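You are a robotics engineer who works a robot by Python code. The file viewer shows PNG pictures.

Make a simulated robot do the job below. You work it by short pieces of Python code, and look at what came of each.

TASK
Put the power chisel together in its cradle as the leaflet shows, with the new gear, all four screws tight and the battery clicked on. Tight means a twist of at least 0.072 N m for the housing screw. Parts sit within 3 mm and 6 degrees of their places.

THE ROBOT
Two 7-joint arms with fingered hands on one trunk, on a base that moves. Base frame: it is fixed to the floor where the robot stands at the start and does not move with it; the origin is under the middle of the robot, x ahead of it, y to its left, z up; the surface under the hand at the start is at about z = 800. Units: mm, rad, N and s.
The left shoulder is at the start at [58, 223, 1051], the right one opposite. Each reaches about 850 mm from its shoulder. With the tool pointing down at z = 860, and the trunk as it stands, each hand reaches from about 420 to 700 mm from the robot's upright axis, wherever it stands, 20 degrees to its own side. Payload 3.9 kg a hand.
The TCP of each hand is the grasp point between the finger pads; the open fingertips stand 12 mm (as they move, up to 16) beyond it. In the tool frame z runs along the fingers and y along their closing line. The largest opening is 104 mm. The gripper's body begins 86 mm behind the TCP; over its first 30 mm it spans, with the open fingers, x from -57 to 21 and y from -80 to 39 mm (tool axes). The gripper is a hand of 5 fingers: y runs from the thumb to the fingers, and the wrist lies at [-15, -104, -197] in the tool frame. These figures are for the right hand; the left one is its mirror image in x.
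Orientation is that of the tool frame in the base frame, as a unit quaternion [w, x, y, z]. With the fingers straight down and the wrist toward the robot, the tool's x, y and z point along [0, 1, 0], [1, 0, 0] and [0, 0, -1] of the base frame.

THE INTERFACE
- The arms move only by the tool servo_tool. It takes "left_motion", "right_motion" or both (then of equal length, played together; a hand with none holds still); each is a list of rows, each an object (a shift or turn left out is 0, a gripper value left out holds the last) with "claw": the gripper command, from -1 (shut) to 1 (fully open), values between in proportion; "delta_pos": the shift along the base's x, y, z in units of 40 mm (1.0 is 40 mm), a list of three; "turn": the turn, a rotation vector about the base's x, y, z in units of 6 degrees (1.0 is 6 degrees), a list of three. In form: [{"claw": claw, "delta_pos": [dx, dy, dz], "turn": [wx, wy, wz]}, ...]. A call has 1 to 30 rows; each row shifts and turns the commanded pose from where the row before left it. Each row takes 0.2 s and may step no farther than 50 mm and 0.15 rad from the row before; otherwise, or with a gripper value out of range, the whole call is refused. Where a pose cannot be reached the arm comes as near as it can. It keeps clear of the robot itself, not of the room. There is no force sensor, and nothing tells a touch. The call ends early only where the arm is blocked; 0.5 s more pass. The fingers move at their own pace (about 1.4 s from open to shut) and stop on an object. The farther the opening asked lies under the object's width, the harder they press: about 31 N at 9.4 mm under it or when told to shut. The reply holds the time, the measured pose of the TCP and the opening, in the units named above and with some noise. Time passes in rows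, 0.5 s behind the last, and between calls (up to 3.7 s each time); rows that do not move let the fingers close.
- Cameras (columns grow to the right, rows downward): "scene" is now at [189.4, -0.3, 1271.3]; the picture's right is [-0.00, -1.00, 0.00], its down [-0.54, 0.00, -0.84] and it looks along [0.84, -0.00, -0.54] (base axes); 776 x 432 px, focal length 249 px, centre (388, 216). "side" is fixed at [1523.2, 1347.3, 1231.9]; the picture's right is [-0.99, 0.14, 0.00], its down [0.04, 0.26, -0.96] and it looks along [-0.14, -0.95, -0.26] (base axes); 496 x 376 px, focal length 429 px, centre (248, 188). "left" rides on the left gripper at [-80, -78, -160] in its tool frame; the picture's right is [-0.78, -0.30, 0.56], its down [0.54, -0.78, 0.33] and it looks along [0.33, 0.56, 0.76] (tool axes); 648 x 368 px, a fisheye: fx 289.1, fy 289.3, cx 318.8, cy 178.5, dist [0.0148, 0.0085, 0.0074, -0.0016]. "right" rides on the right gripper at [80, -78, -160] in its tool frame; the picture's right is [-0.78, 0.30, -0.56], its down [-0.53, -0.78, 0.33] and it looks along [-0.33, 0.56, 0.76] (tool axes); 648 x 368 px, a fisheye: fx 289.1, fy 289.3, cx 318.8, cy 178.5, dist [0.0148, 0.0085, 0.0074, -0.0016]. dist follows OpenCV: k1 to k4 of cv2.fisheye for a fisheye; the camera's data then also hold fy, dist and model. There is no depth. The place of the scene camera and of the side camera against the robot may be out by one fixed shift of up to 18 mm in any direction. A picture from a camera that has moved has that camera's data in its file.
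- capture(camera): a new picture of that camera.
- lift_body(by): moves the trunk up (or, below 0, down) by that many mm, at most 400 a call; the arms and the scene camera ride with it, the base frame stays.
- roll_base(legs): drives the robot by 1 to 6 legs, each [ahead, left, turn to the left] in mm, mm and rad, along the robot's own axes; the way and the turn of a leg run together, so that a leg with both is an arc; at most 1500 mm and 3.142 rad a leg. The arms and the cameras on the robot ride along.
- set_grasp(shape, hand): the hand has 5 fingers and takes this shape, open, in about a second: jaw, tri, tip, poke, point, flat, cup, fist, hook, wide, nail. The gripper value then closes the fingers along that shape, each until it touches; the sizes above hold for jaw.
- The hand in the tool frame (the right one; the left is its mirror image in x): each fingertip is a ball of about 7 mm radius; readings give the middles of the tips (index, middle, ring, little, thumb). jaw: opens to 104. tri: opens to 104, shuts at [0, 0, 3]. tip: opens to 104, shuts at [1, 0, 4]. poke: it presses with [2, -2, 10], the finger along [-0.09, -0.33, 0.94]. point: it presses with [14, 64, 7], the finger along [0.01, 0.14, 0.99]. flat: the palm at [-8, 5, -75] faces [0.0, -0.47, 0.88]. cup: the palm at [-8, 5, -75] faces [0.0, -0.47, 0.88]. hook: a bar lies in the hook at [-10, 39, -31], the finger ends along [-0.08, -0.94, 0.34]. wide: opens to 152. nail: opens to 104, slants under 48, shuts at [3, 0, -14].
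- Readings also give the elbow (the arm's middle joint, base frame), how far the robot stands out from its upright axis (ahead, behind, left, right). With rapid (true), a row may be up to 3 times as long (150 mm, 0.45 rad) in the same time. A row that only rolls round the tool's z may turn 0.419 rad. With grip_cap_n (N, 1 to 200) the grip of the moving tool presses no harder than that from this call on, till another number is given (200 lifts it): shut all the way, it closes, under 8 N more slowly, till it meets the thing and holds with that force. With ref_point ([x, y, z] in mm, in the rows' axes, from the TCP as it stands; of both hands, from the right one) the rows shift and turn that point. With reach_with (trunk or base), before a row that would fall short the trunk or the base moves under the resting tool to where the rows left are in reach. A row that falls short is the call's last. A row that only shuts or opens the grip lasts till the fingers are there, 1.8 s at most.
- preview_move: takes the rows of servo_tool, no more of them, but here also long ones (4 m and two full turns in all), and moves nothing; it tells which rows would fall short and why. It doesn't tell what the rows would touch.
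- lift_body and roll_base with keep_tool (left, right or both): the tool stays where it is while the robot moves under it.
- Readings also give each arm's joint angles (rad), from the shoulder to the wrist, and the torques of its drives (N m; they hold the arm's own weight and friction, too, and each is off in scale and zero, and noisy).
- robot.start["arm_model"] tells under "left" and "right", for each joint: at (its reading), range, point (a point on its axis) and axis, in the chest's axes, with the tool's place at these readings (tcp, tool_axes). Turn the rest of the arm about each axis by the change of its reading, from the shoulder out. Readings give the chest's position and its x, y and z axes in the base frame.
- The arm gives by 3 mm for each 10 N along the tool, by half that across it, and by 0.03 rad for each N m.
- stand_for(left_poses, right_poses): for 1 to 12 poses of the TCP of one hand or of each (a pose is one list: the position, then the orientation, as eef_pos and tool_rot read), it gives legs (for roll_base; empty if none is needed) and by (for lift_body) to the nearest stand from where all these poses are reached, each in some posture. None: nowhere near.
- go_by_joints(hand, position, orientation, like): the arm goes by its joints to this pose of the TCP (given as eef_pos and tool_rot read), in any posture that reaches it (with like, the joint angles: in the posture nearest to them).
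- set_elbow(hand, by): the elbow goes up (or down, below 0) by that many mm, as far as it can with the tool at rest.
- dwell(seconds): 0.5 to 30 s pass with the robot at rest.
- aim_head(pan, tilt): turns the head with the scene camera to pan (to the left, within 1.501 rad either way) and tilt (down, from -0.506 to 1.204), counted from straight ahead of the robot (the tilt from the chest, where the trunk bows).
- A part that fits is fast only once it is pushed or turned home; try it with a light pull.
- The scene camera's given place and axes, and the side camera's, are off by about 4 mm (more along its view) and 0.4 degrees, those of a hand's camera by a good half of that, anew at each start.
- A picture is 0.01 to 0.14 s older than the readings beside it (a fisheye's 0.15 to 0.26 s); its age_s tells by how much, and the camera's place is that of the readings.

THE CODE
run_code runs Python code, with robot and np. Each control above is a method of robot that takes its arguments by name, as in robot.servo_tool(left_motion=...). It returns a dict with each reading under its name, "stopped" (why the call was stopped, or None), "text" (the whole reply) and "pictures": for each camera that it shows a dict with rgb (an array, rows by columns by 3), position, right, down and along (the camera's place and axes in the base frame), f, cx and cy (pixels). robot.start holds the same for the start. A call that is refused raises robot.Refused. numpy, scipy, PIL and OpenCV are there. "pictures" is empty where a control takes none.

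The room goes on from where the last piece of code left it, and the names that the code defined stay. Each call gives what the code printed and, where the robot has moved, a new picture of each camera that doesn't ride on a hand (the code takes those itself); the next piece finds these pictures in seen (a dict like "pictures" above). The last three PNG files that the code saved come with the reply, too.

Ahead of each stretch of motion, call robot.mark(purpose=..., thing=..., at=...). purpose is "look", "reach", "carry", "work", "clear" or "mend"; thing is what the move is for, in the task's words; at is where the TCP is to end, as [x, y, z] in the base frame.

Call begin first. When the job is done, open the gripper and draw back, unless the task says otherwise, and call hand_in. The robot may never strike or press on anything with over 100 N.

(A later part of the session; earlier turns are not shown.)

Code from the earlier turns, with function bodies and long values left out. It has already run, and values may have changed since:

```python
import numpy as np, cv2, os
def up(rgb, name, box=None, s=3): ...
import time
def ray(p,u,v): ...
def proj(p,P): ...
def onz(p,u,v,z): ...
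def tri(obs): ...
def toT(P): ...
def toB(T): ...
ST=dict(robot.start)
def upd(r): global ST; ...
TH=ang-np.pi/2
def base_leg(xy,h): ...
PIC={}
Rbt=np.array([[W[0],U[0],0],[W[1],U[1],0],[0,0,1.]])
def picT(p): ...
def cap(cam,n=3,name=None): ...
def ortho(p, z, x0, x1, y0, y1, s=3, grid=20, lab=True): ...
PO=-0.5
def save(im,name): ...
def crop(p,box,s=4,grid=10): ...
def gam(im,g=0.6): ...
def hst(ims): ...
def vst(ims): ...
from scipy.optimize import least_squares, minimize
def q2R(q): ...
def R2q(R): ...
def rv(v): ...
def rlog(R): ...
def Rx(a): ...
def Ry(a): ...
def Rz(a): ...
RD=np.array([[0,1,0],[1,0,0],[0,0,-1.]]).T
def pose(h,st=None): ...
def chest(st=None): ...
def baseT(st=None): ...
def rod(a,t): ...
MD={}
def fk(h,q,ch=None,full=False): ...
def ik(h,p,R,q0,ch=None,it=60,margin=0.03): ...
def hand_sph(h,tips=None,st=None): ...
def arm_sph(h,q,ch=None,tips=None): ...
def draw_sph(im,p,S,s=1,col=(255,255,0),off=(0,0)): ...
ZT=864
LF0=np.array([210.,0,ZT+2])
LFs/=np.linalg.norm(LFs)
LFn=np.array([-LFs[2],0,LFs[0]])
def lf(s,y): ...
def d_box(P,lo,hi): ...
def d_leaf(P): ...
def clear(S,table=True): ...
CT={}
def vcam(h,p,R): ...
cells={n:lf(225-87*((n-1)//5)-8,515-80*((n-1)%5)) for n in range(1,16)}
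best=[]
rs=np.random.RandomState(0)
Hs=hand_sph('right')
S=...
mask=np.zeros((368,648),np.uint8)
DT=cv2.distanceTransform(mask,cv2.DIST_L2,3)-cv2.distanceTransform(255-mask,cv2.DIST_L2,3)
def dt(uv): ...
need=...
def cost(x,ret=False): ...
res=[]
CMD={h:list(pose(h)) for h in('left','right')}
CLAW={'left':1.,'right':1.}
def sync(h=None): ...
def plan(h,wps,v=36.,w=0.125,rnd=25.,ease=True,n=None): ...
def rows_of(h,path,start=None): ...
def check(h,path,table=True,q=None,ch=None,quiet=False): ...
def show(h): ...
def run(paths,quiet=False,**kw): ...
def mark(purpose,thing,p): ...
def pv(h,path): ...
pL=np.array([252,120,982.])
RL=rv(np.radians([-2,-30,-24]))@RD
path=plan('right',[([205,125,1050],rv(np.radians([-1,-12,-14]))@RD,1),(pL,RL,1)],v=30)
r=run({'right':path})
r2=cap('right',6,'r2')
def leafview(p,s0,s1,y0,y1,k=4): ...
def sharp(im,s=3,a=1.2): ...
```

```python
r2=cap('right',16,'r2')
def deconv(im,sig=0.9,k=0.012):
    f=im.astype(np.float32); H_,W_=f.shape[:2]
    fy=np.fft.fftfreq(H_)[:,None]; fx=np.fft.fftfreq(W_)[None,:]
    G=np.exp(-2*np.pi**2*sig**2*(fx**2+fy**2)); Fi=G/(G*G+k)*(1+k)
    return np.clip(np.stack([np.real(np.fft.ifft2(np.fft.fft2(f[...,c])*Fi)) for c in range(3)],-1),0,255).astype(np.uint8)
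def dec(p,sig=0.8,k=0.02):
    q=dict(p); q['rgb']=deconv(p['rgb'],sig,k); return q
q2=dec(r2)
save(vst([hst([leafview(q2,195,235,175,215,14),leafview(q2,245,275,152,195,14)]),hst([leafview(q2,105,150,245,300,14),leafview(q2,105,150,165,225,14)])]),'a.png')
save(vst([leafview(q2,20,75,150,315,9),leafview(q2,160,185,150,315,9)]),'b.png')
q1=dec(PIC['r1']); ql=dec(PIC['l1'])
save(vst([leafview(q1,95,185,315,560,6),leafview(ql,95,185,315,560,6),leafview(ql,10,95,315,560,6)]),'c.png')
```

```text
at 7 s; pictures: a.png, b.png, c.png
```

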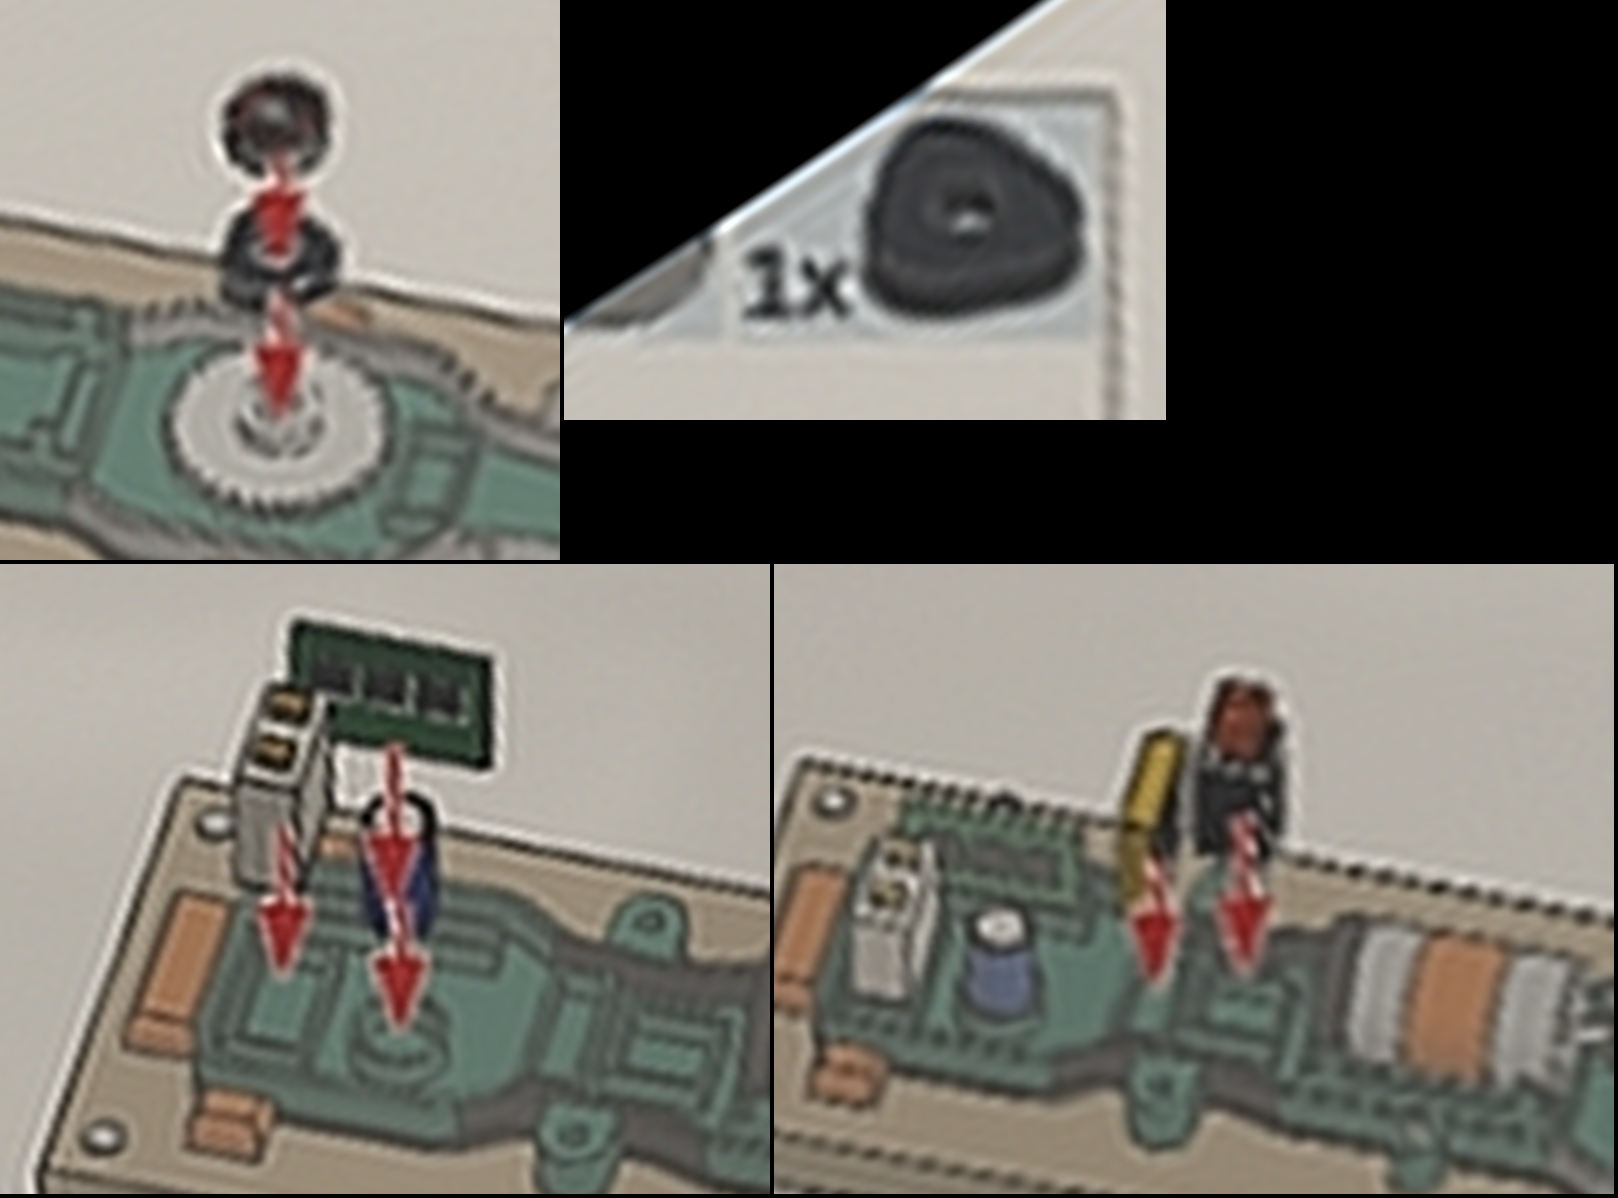

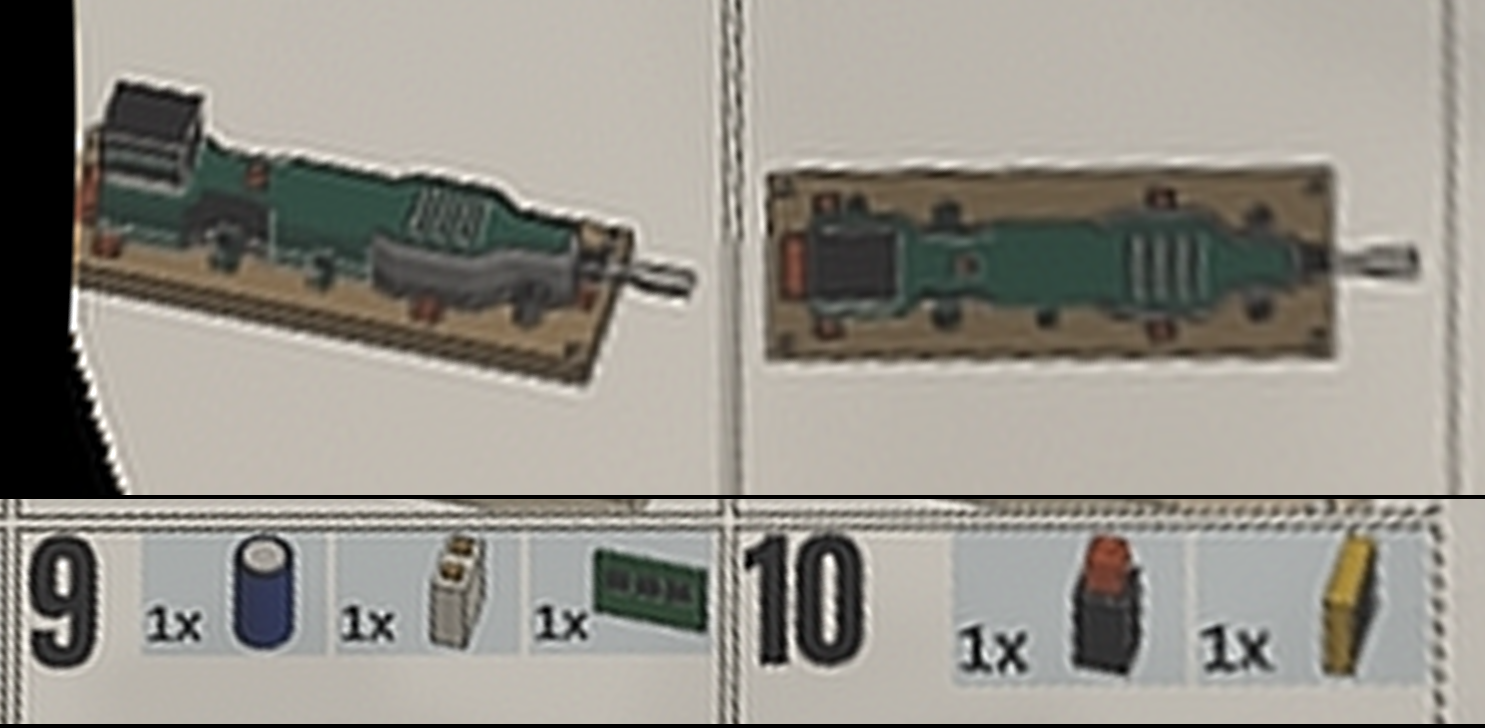

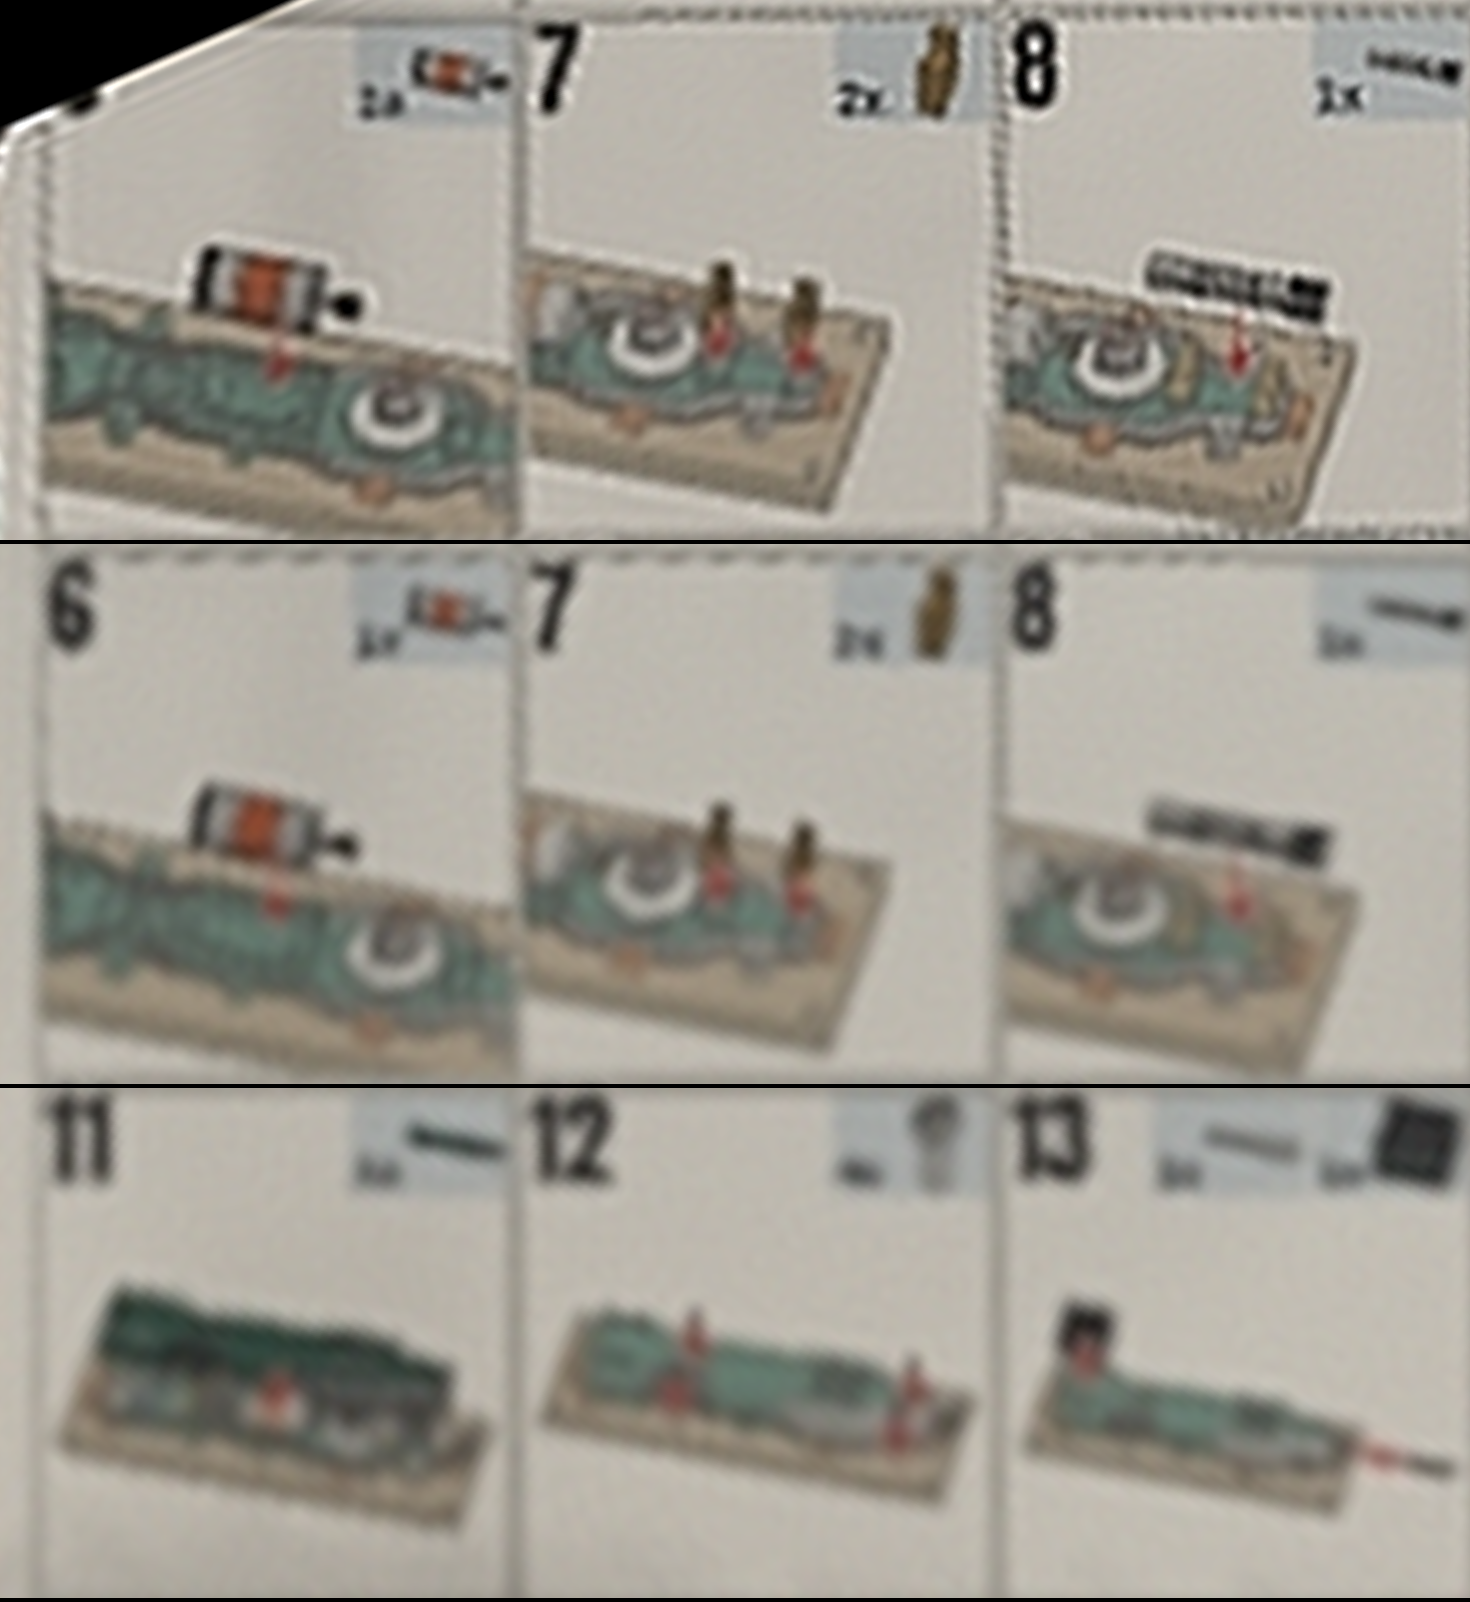

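```python
s2=cap('scene',4,'s2')
mark('look','table edge and cradle',pose('right')[0])
r=upd(robot.aim_head(pan=0.0,tilt=1.2)); 
s3=cap('scene',4,'s3'); print(s3['position'],s3['along'].round(3).tolist(),baseT(),chest()[0],ST['trunk travel left (down, up)'])
save(gam(crop(s3,(0,0,776,432),2,40),.7),'a.png')
```

```text
[-226.9  356.4 1204.1] [0.197, 0.001, -0.98] [-362.5  353.5    0.8] [-337.8  355.8 1053.6] [-175.0, 216.0]
at 9 s; pictures: scene, side, a.png
```

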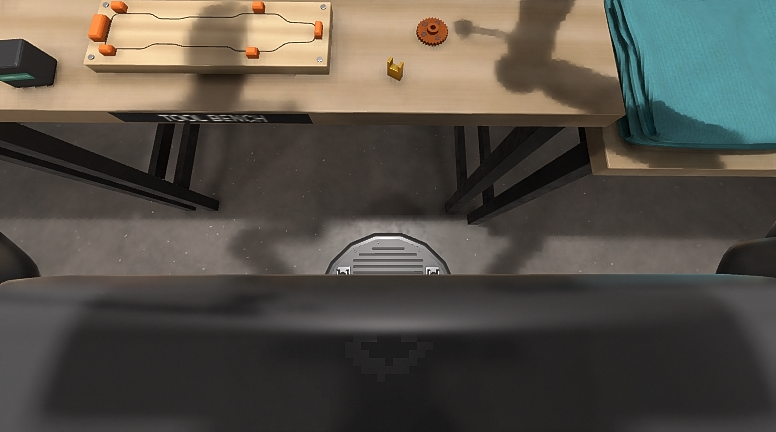

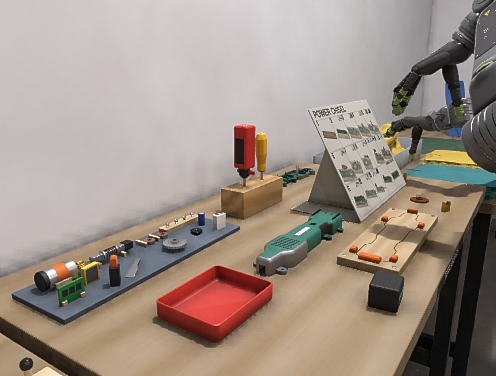

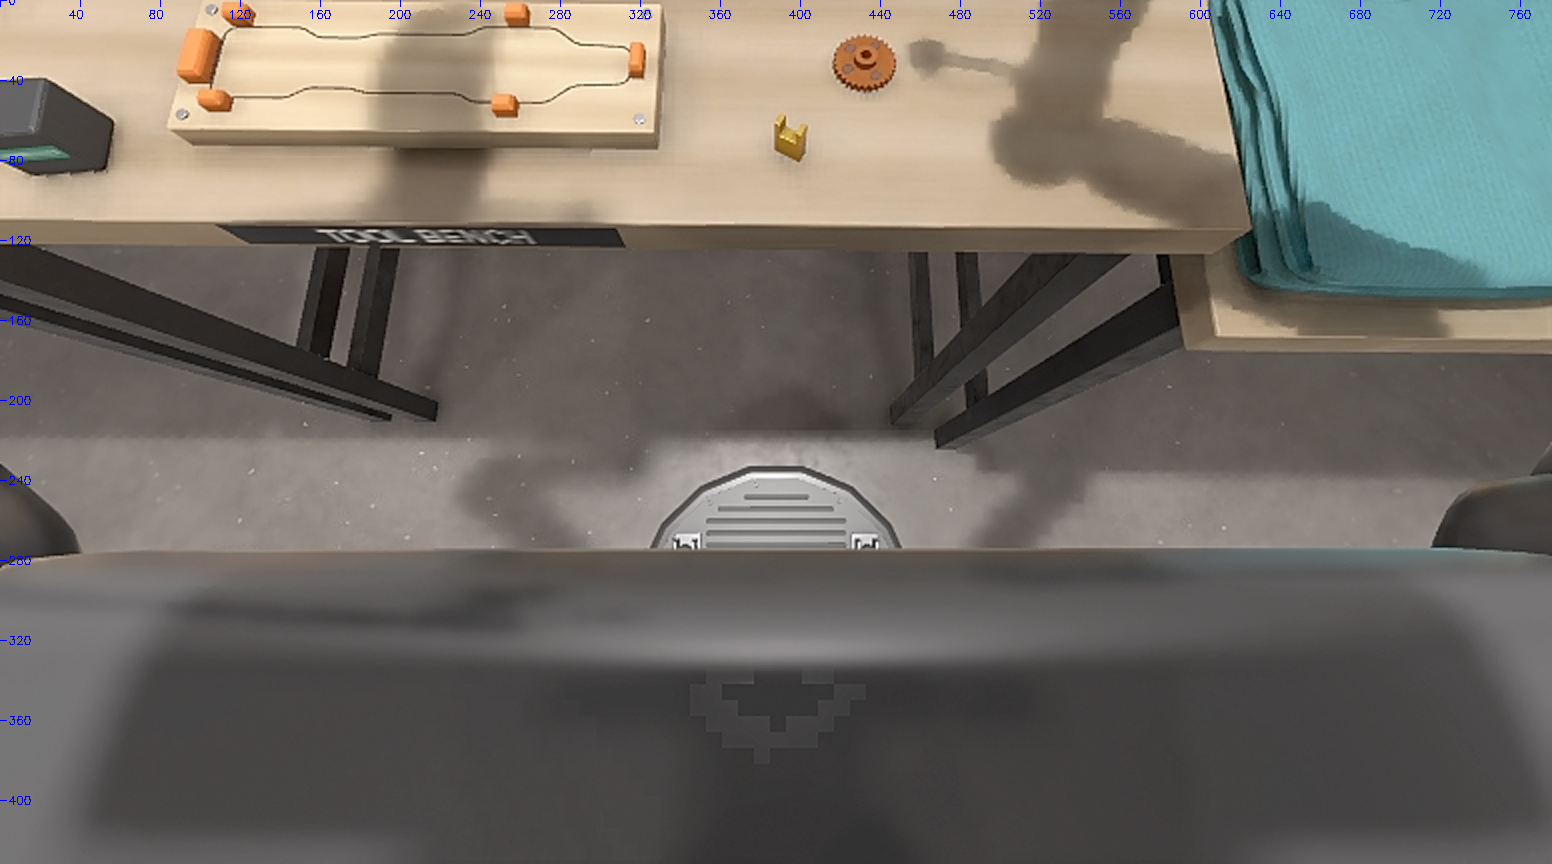

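```python
print('legs',onz(s3,446,211,0),onz(s3,449,204,0),onz(s3,218,210,0),onz(s3,468,224,0),'base',[onz(s3,388,233,z) for z in(100,200,300)])
c0,C0=chest(); b0=baseT()
def chest_at(X,Y,hd,cx=24.,cz=1055.,pitch=9.7):
    R=Rz(hd); return np.array([X,Y,0])+R@[cx,0,cz], R@Ry(pitch)
def all_post(h,p,R,ch,n=40,seed=0):
    rs=np.random.RandomState(seed); out=[]
    for i in range(n):
        q0=rs.uniform(MD[h]['rng'][:,0],MD[h]['rng'][:,1]); q,e1,e2=ik(h,p,R,q0,ch,it=40,margin=.05)
        if e1<.5 and e2<.003: out.append(q)
    return out
def elbow_opt(h,p,R,q,ch,score,steps=25):
    # walk along the self-motion both ways, give the best posture
    best=(score(q),q)
    for sg in(1,-1):
        qq=q.copy(); last=None
        for k in range(steps):
            pp,RR,pts,axs=fk(h,qq,ch,True); J=np.vstack([np.cross(axs,pp-pts).T/200,axs.T]); nv=np.linalg.svd(J)[2][-1]
            nv=nv*sg if last is None else nv*np.sign(nv@last); last=nv
            q2,e1,e2=ik(h,p,R,qq+nv*.12,ch,it=8,margin=.05)
            if e1>.5 or e2>.003 or np.linalg.norm(q2-qq)<.03: break
            qq=q2; s=score(qq)
            if s>best[0]: best=(s,qq)
    return best
t=time.time()
for (X,Y,hd) in[(-160,350,0),(-160,450,0),(-170,330,30),(-180,400,30),(-200,300,60),(-200,400,60),(-200,300,90),(-200,200,75)]:
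  for cz in(1055,1265):
    ch=chest_at(X,Y,hd,cz=cz,cx=24 if cz<1100 else 10,pitch=9.7 if cz<1100 else 5)
    p=np.array([545,240,ZT+14.]); R=RD
    sc_=lambda q:(d_leaf((S:=arm_sph('right',q,ch))[:,:3])-S[:,3]).min()
    qs=all_post('right',p,R,ch,6)
    if not qs: print(X,Y,hd,cz,'none'); continue
    b=max([elbow_opt('right',p,R,q,ch,sc_) for q in qs[:3]],key=lambda t:t[0])
    print(X,Y,hd,cz,round(b[0]),np.degrees(b[1]).round(0),fk('right',b[1],ch,True)[2][3])
print(time.time()-t)
```

```text
legs [43. 71.  0.] [78.9 54.7  0. ] [  38.5 1201.2    0. ] [-21.4 -34.5   0. ] base [array([-82.2, 357.3, 100. ]), array([-95.3, 357.3, 200. ]), array([-108.4,  357.2,  300. ])]
-160 350 0 1055 -34 [ 104.   22.  -92.   67. -114.   65. -129.] [ 212.6   25.3 1070.2]
-160 350 0 1265 -40 [  76.   13.  -88.   48. -131.   48. -130.] [ 192.9   70.  1155.8]
-160 450 0 1055 -41 [ 118.   30. -119.   70.  -94.   49. -135.] [ 181.7   77.8 1131.7]
-160 450 0 1265 -41 [ 60. -19.  48.  52. 148.  55. 154.] [ 153.   319.3 1092.6]
-170 330 30 1055 -10 [ 118.   67. -110.   96. -116.   69. -115.] [ 261.7  -19.3 1088.7]
-170 330 30 1265 -15 [ 105.   50. -144.   83. -131.   35.  -82.] [ 294.5   59.8 1283.2]
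-180 400 30 1055 -28 [ 117.   76. -106.   95. -115.   66. -126.] [ 223.5   13.5 1072.6]
-180 400 30 1265 -15 [105.   8. 144.  82. 131.  25.  78.] [ 279.1  340.8 1304.2]
-200 300 60 1055 -19 [  86.  112.  -77.  105. -116.   68. -121.] [ 240.9   -3.  1079.2]
-200 300 60 1265 -2 [ -18.  105.  -35.   93. -146.   28.  -62.] [ 315.3  108.  1325.2]
-200 400 60 1055 -25 [148.  31. 101. 101.  96.  38.  92.] [ 274.1  407.8 1250.7]
-200 400 60 1265 1 [162.  69. 125.  90. -10. -16. 169.] [ 312.4  216.3 1349.8]
-200 300 90 1055 -26 [167.  50.  65.  99.  98.  43.  92.] [ 284.4  429.4 1235.7]
-200 300 90 1265 8 [  -8.  105. -104.   90.  -46.  -33. -125.] [ 344.2  358.7 1329.7]
-200 200 75 1055 -8 [  85.  123.  -79.  106. -116.   69. -114.] [ 267.   -22.8 1093.7]
-200 200 75 1265 7 [154.  66. 133.  95.  19. -23. 158.] [ 341.6  181.2 1358.4]
3.251796007156372
at 9 s; pictures: none, as the robot has not moved
```

```python
qn=np.array(ST['right_joint angles'])
out=[]
for hd in(0,10,20,30,40,50):
  X=-(132*np.cos(np.radians(hd))+150*np.sin(np.radians(hd))+22)
  Ymin=75+np.sqrt(305**2-(43-X)**2)
  for Y in(Ymin,Ymin+50):
    ch=chest_at(X,Y,hd); row=[]
    for p,R in[([545,225,ZT+38],Rz(35)@RD),([545,185,ZT+13],RD),([545,150,ZT+13],RD)]:
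        p=np.array(p,float); q,e1,e2=ik('right',p,R,np.radians([110,60,-100,95,-116,69,-115]),ch)
        sc_=lambda q:(d_leaf((S:=arm_sph('right',q,ch))[:,:3])-S[:,3]).min()
        row.append((round(e1),round(sc_(q)),round(elbow_opt('right',p,R,q,ch,sc_,10)[0]) if e1<1 else None,np.degrees(q[3]).round(0)))
    print(hd,round(X),round(Y),row)
```

```text
0 -154 308 [(23, 13, None, np.float64(63.0)), (0, 0, 0, np.float64(69.0)), (0, 19, 19, np.float64(71.0))]
0 -154 358 [(41, 19, None, np.float64(67.0)), (0, -6, -6, np.float64(71.0)), (0, 13, 13, np.float64(72.0))]
10 -178 285 [(1, 17, None, np.float64(66.0)), (0, 4, 4, np.float64(74.0)), (0, 23, 23, np.float64(75.0))]
10 -178 335 [(22, 19, None, np.float64(70.0)), (0, -1, -1, np.float64(76.0)), (0, 17, 17, np.float64(76.0))]
20 -197 263 [(0, 24, 28, np.float64(70.0)), (0, 7, 8, np.float64(78.0)), (0, 26, 26, np.float64(80.0))]
20 -197 313 [(2, 14, None, np.float64(73.0)), (0, 2, 3, np.float64(81.0)), (0, 20, 20, np.float64(81.0))]
30 -211 243 [(0, 27, 32, np.float64(76.0)), (0, 10, 10, np.float64(84.0)), (0, 28, 28, np.float64(85.0))]
30 -211 293 [(0, 20, 20, np.float64(77.0)), (0, 5, 5, np.float64(86.0)), (0, 22, 22, np.float64(86.0))]
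40 -220 230 [(0, 29, 34, np.float64(82.0)), (0, 11, 12, np.float64(90.0)), (0, 29, 29, np.float64(91.0))]
40 -220 280 [(0, 25, 25, np.float64(83.0)), (0, 5, 6, np.float64(91.0)), (0, 22, 23, np.float64(91.0))]
50 -222 226 [(0, 31, 32, np.float64(88.0)), (0, 10, 10, np.float64(95.0)), (0, 28, 28, np.float64(96.0))]
50 -222 276 [(0, 21, 21, np.float64(88.0)), (0, 3, 4, np.float64(96.0)), (0, 20, 21, np.float64(95.0))]
at 9 s; pictures: none, as the robot has not moved
```

```python
print('gusset s0',onz(PIC['s0'],160+985/5,70+595/5,876),onz(PIC['s0'],160+1058/5,70+565/5,876),'r0',onz(PIC['r0'],375/2,18/2,866),onz(PIC['r0'],460/2,20/2,866),'plate',onz(PIC['r0'],310/2,72/2,865),onz(PIC['r0'],483/2,73/2,865))
print('bin near corner',tri([(PIC['s1'],537,228),(PIC['s0'],425.5,207),(PIC['r0'],497/2,200/2),(PIC['l0'],908/2,12/2)]))
print('bin far corner',tri([(PIC['s1'],498,185),(PIC['s0'],464,179),(PIC['r0'],697/2,188/2)]))
print('table corner far',tri([(PIC['s0'],460,178),(PIC['r0'],692/2,171/2)]), onz(PIC['r0'],692/2,171/2,864))
save(hst([ortho(PIC['r0'],872,200,700,-150,330,1.5,50),ortho(PIC['s0'],884,200,700,-150,500,1.5,50)]),'a.png')
```

```text
gusset s0 [322.5 232.4 876. ] [391.3 228.8 876. ] r0 [291.2 223.6 866. ] [393.1 229.  866. ] plate [212.6 144.  865. ] [398.5 143.7 865. ]
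bin near corner (array([355.2, -31.7, 892.2]), [array([1.5, 1.2]), array([-0.4,  0.3]), array([ 4. , -2.6]), array([0.1, 1.6])])
bin far corner (array([616.1, -24.7, 889.2]), [array([0.5, 0.9]), array([0.5, 1. ]), array([ 1.3, -2.7])])
table corner far (array([599.2, -14.6, 899.4]), [array([0.1, 0. ]), array([-0.1, -0.2])]) [645.5   8.3 864. ]
at 9 s; pictures: a.png
```

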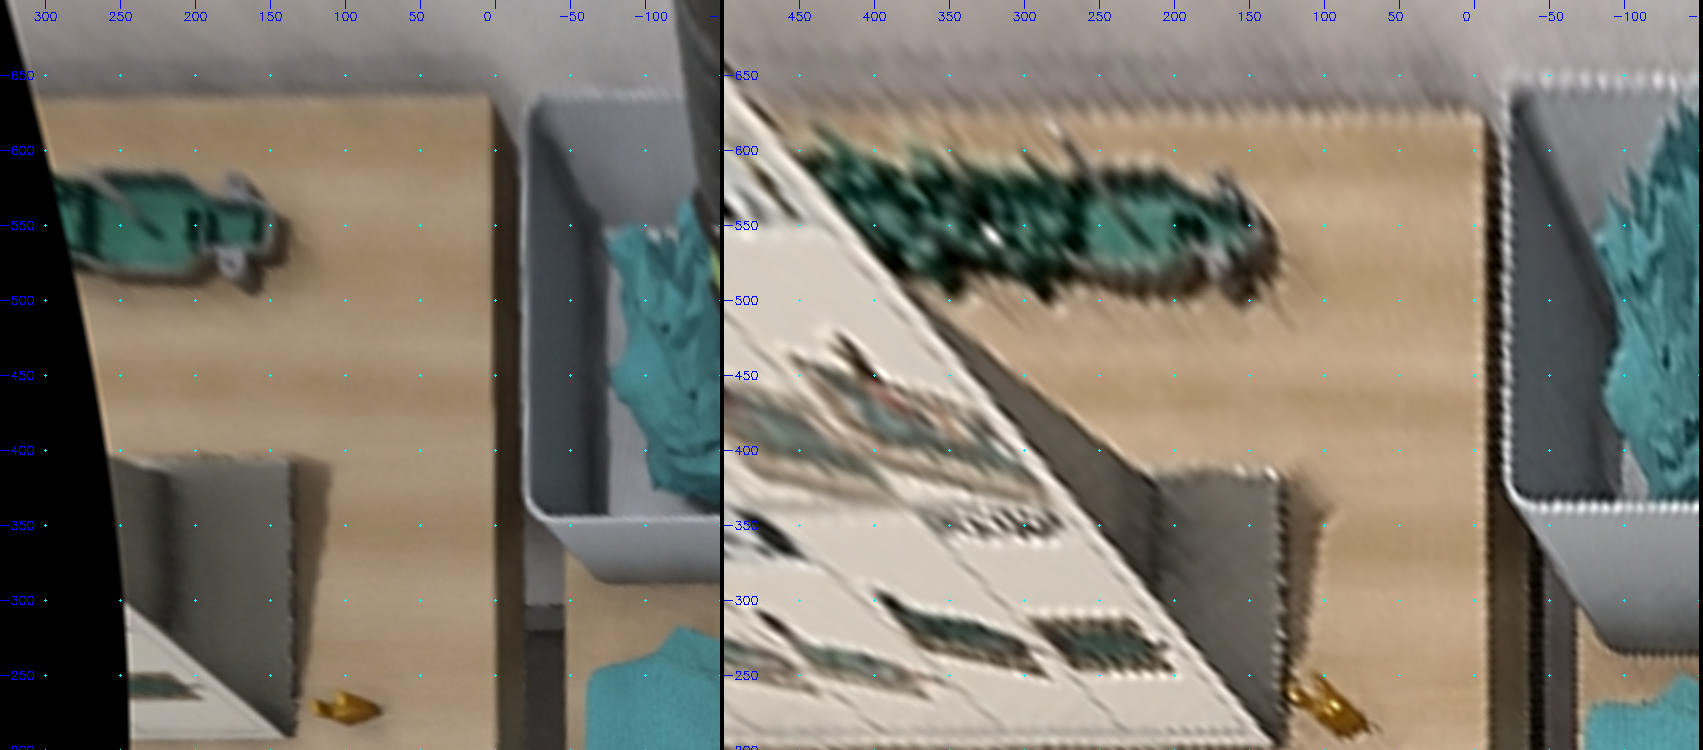

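```python
def d_leaf(P):
    Q=np.stack([(P-LF0)@LFs,P[...,1],(P-LF0)@LFn],-1)
    d=d_box(Q,[0,143,-4],[306,565,0])
    d=np.minimum(d,d_box(P,[210,143,ZT],[400,565,ZT+4]))
    for k in range(5):
        d=np.minimum(d,d_box(P,[215+k*22,222,ZT+k*42],[397-k*14,490,ZT+k*42+42]))
    return d
for hd in(20,30,40):
  X=-(132*np.cos(np.radians(hd))+150*np.sin(np.radians(hd))+22)
  Y=75+np.sqrt(312**2-(43-X)**2)
  ch=chest_at(X,Y,hd); row=[]
  for p,R in[([545,225,ZT+38],Rz(35)@RD),([545,225,ZT+38],Rz(40)@Ry(-12)@RD),([545,185,ZT+13],RD),([545,155,ZT+13],RD),([545,155,ZT+80],RD),([545,110,ZT+200],RD),([545,110,ZT+320],RD)]:
        p=np.array(p,float); q,e1,e2=ik('right',p,R,np.radians([110,60,-100,95,-116,69,-115]),ch)
        sc_=lambda q:(d_leaf((S:=arm_sph('right',q,ch))[:,:3])-S[:,3]).min()
        row.append((round(e1),round(sc_(q)),round(elbow_opt('right',p,R,q,ch,sc_,10)[0]) if e1<1 else None,int(np.degrees(q[3]))))
  print(hd,round(X),round(Y),row)
print(ST["right joints allow a turn about the tool's z of"])
```

```text
20 -197 274 [(0, 23, 24, 70), (1, 30, 30, 79), (0, 9, 19, 79), (0, 23, 30, 80), (0, 8, 9, 77), (0, 88, 100, 67), (0, 128, 128, 41)]
30 -211 256 [(0, 26, 32, 76), (0, 31, 31, 84), (0, 12, 22, 84), (0, 26, 32, 85), (0, 11, 11, 83), (0, 87, 99, 72), (0, 128, 128, 49)]
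40 -220 244 [(0, 28, 35, 82), (0, 31, 31, 89), (0, 15, 21, 90), (0, 28, 32, 90), (0, 11, 11, 88), (0, 82, 92, 77), (0, 124, 128, 55)]
[4.887, -1.047]
at 9 s; pictures: none, as the robot has not moved
```

```python
def base_path(tgt,n=12):
    b=baseT(); leg=base_leg(toB([tgt[0],tgt[1],0])[:2],TH+np.radians(tgt[2])); out=[]
    for k in range(n+1):
        a=k/n; w=leg[2]*a
        V=np.array([[np.sin(w),-(1-np.cos(w))],[1-np.cos(w),np.sin(w)]])/w if abs(w)>1e-9 else np.eye(2)
        d=Rz(b[2])[:2,:2]@V@np.array(leg[:2])*a; out.append((b[0]+d[0],b[1]+d[1],b[2]+np.degrees(w)))
    return leg,out
def carry_frame(b_from,b_to):
    R=Rz(b_to[2]-b_from[2]); return R,np.array([b_to[0],b_to[1],0])-R@np.array([b_from[0],b_from[1],0])
def check_base(tgt,qs=None):
    leg,bp=base_path(tgt); c,C=chest(); b=baseT()
    for h in('left','right'):
        worst={}; q=(qs or {}).get(h,ST[h+'_joint angles'])
        for i,bb in enumerate(bp):
            R,t=carry_frame(b,bb)
            for k,vv in clear(arm_sph(h,q,(R@c+t,R@C))).items():
                if k not in worst or vv[0]<worst[k][0]: worst[k]=(vv[0],vv[1],i)
        print(' base',h,{k:v for k,v in worst.items() if v[0]<80})
    print(' legs',min(np.hypot(bb[0]-43,bb[1]-75) for bb in bp).round(),min(np.hypot(bb[0]-38,bb[1]-1200) for bb in bp).round(),'max X',max(bb[0] for bb in bp).round(),'leg',np.round(leg,3).tolist())
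    return leg
B1=(-212,258,30)
Rb,tb=carry_frame(B1,baseT())
ppre=np.array([505,125,1040.]); Rpre=Rz(35)@Ry(-10)@RD
path=plan('right',[([215,60,1000],Rz(-10)@Ry(-22)@RD,.8),(Rb@ppre+tb,Rb@Rpre,-0.1)])
q=check('right',path); pv('right',path); print(path[-1][0])
leg=check_base(B1,{'right':q})
```

```text
right 9 rows; ik err 3.0 q [ 135.   77. -103.   89.  -90.   65. -170.] {'leaf': (36.0, 1, 0)}
every row is in reach
[ 198.4 -112.5 1040. ]
 base left {}
 base right {'leaf': (35.0, 25, 12)}
 legs 314.0 936.0 max X -212.0 leg [121.073, -133.438, 0.51]
at 9 s; pictures: scene, side
```

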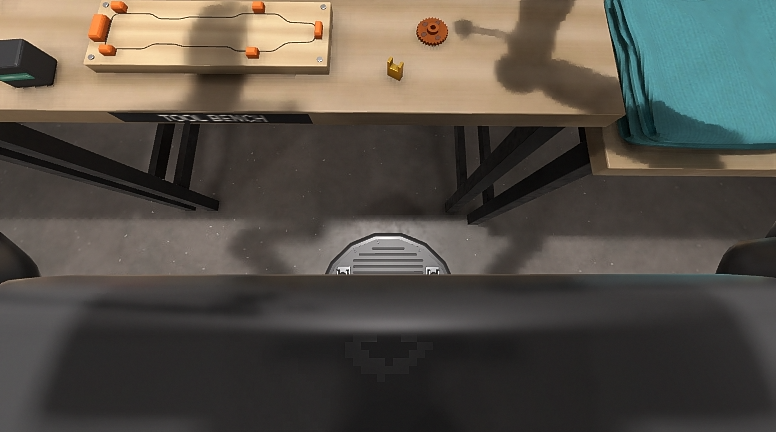

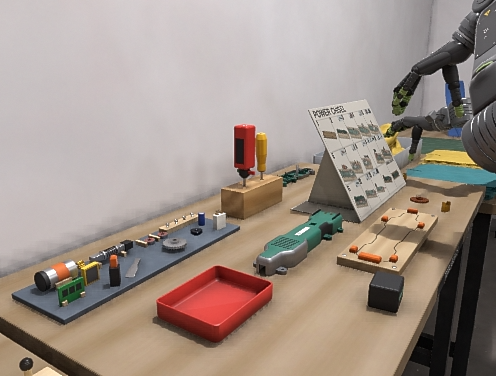

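```python
ch=chest_at(*B1)
def marg(h,q): return np.degrees(np.minimum(q-MD[h]['rng'][:,0],MD[h]['rng'][:,1]-q).min())
for yaw,pit,rol in[(35,0,0),(30,0,0),(25,0,10),(20,0,15),(15,0,15),(25,-10,10),(15,-10,18),(10,0,20),(0,0,25)]:
    R=Rz(yaw)@Ry(pit)@Rx(rol)@RD; row=[]
    for p in([545,225,ZT+42],[545,95,ZT+42],[515,140,1020]):
        q,e1,e2=ik('right',np.array(p,float),R,np.radians([110,60,-100,95,-116,69,-115]),ch); S=arm_sph('right',q,ch)
        row.append((round(e1),round((d_leaf(S[:,:3])-S[:,3]).min()),round(marg('right',q)),int(np.degrees(q[6]))))
    print(yaw,pit,rol,row,(R@[-15,-104,-197]).round())
```

```text
35 0 0 [(0, 24, 5, -166), (7, 59, 2, -170), (5, 41, 2, -170)] [-77. -72. 197.]
30 0 0 [(0, 18, 13, -159), (4, 64, 2, -170), (0, 47, 4, -168)] [-83. -65. 197.]
25 0 10 [(0, 36, 16, -156), (3, 77, 2, -170), (0, 66, 8, -163)] [-74. -88. 191.]
20 0 15 [(0, 41, 22, -150), (0, 88, 3, -169), (0, 73, 14, -157)] [-75. -97. 186.]
15 0 15 [(0, 33, 31, -141), (0, 85, 12, -160), (0, 73, 21, -150)] [-84. -90. 186.]
25 -10 10 [(0, 36, 23, -149), (1, 70, 2, -170), (0, 37, 11, -161)] [-102. -102.  170.]
15 -10 18 [(0, 37, 37, -134), (0, 78, 12, -159), (0, 45, 24, -148)] [-110. -107.  162.]
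10 0 20 [(0, 38, 38, -134), (0, 91, 18, -154), (0, 78, 28, -143)] [-88. -98. 180.]
0 0 25 [(0, 32, 53, -117), (0, 93, 34, -138), (0, 74, 43, -129)] [-104.  -97.  172.]
at 9 s; pictures: none, as the robot has not moved
```

```python
Rpin=Rz(15)@Rx(15)@RD; ppre=np.array([525,150,1000.])
path=plan('right',[([215,60,1000],Rz(-15)@Ry(-20)@RD,.7),(Rb@ppre+tb,Rb@Rpin,-0.2)])
q=check('right',path); print(path[-1][0])
leg=check_base(B1,{'right':q})
mark('reach','lower housing',ppre)
r=run({'right':path})
leg=check_base(B1)
r3=cap('right',4,'r3')
```

```text
right 8 rows; ik err 0.0 q [ 100.   69.  -63.   80.  -99.   77. -151.] {'leaf': (38.0, 1, 0)}
[ 228.1 -100.5 1000. ]
 base left {}
 base right {'leaf': (45.0, 25, 10), 'wall': (57.0, 13, 12)}
 legs 314.0 936.0 max X -212.0 leg [121.073, -133.438, 0.51]
right at [ 228.6 -100.7  999.5] rot [ 14.9  -1.6 -14.2] err [ 0.5 -0.3 -0.5] [0.04, 0.27, -0.0] open 41.5 q [  96.   69.  -61.   80. -100.   77. -151.] elbow [-163. -166. 1056.] t 11.6
 base left {}
 base right {'leaf': (46.0, 25, 10), 'wall': (74.0, 14, 12)}
 legs 314.0 936.0 max X -212.0 leg [121.073, -133.438, 0.51]
at 12 s; pictures: scene, side
```

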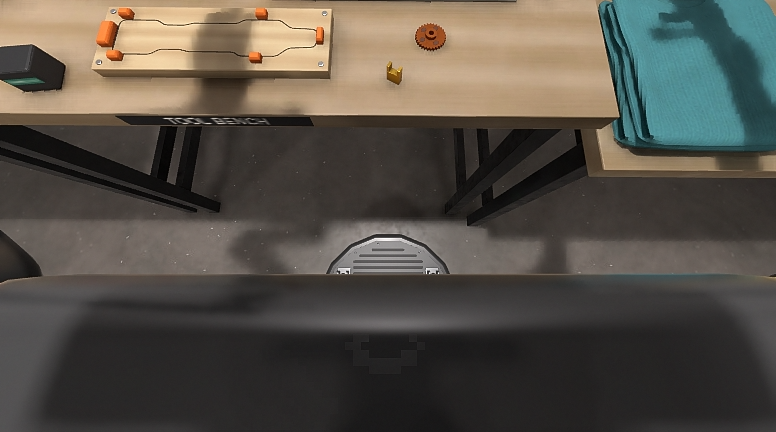

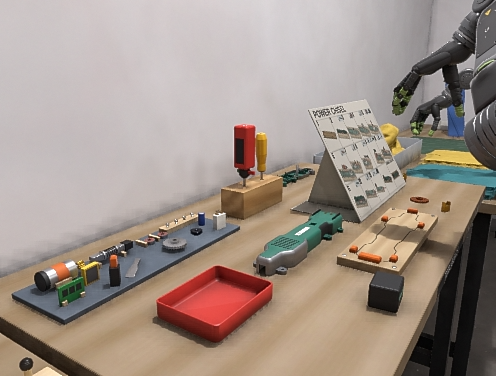

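```python
print(chest()[0],np.degrees(rlog(chest()[1])),ST['trunk travel left (down, up)'])
r=upd(robot.roll_base(legs=[leg])); sync(); print(baseT(),ST['time']); show('right'); show('left')
print(clear(arm_sph('right',ST['right_joint angles'])))
r4=cap('right',6,'r4'); l4=cap('left',4,'l4')
save(vst([crop(r4,(0,0,648,368),2,0),crop(l4,(0,0,648,368),1.5,0)]),'a.png')
save(ortho(dec(r4),874,490,610,120,480,4.2,20),'b.png')
print(ST['right_fingertips'])
```

```text
[-341.3  353.8 1060.1] [0.  9.4 0.6] [-175.0, 216.0]
[-210.3  253.5   28.9] 14.0
right at [ 524.5  134.1 1000.2] rot [14.8  2.1 14.2] err [0. 0. 0.] [0.0, 0.0, 0.0] open 41.5 q [  96.   69.  -61.   80. -100.   77. -151.] elbow [ 211. -105. 1056.] t 14.0
left at [  80.1  650.7 1135.5] rot [-0.   0.3 29. ] err [0. 0. 0.] [0.0, 0.0, 0.0] open 103.5 q [ 116.   45.  -54.  109.   83. -115.   58.] elbow [-178.  780. 1138.] t 14.0
{'leaf': (67.0, 25), 'wall': (75.0, 14), 'block': (331.0, 0), 'tools': (364.0, 25), 'bin': (119.0, 33), 'table': (122.0, 4)}
[[6.5, 28.1, 3.9], [-10.8, 28.9, 4.6], [-26.9, 28.6, 0.2], [-42.7, 30.7, -11.8], [-0.2, -28.8, 3.0]]
at 14 s; pictures: scene, side, a.png, b.png
```

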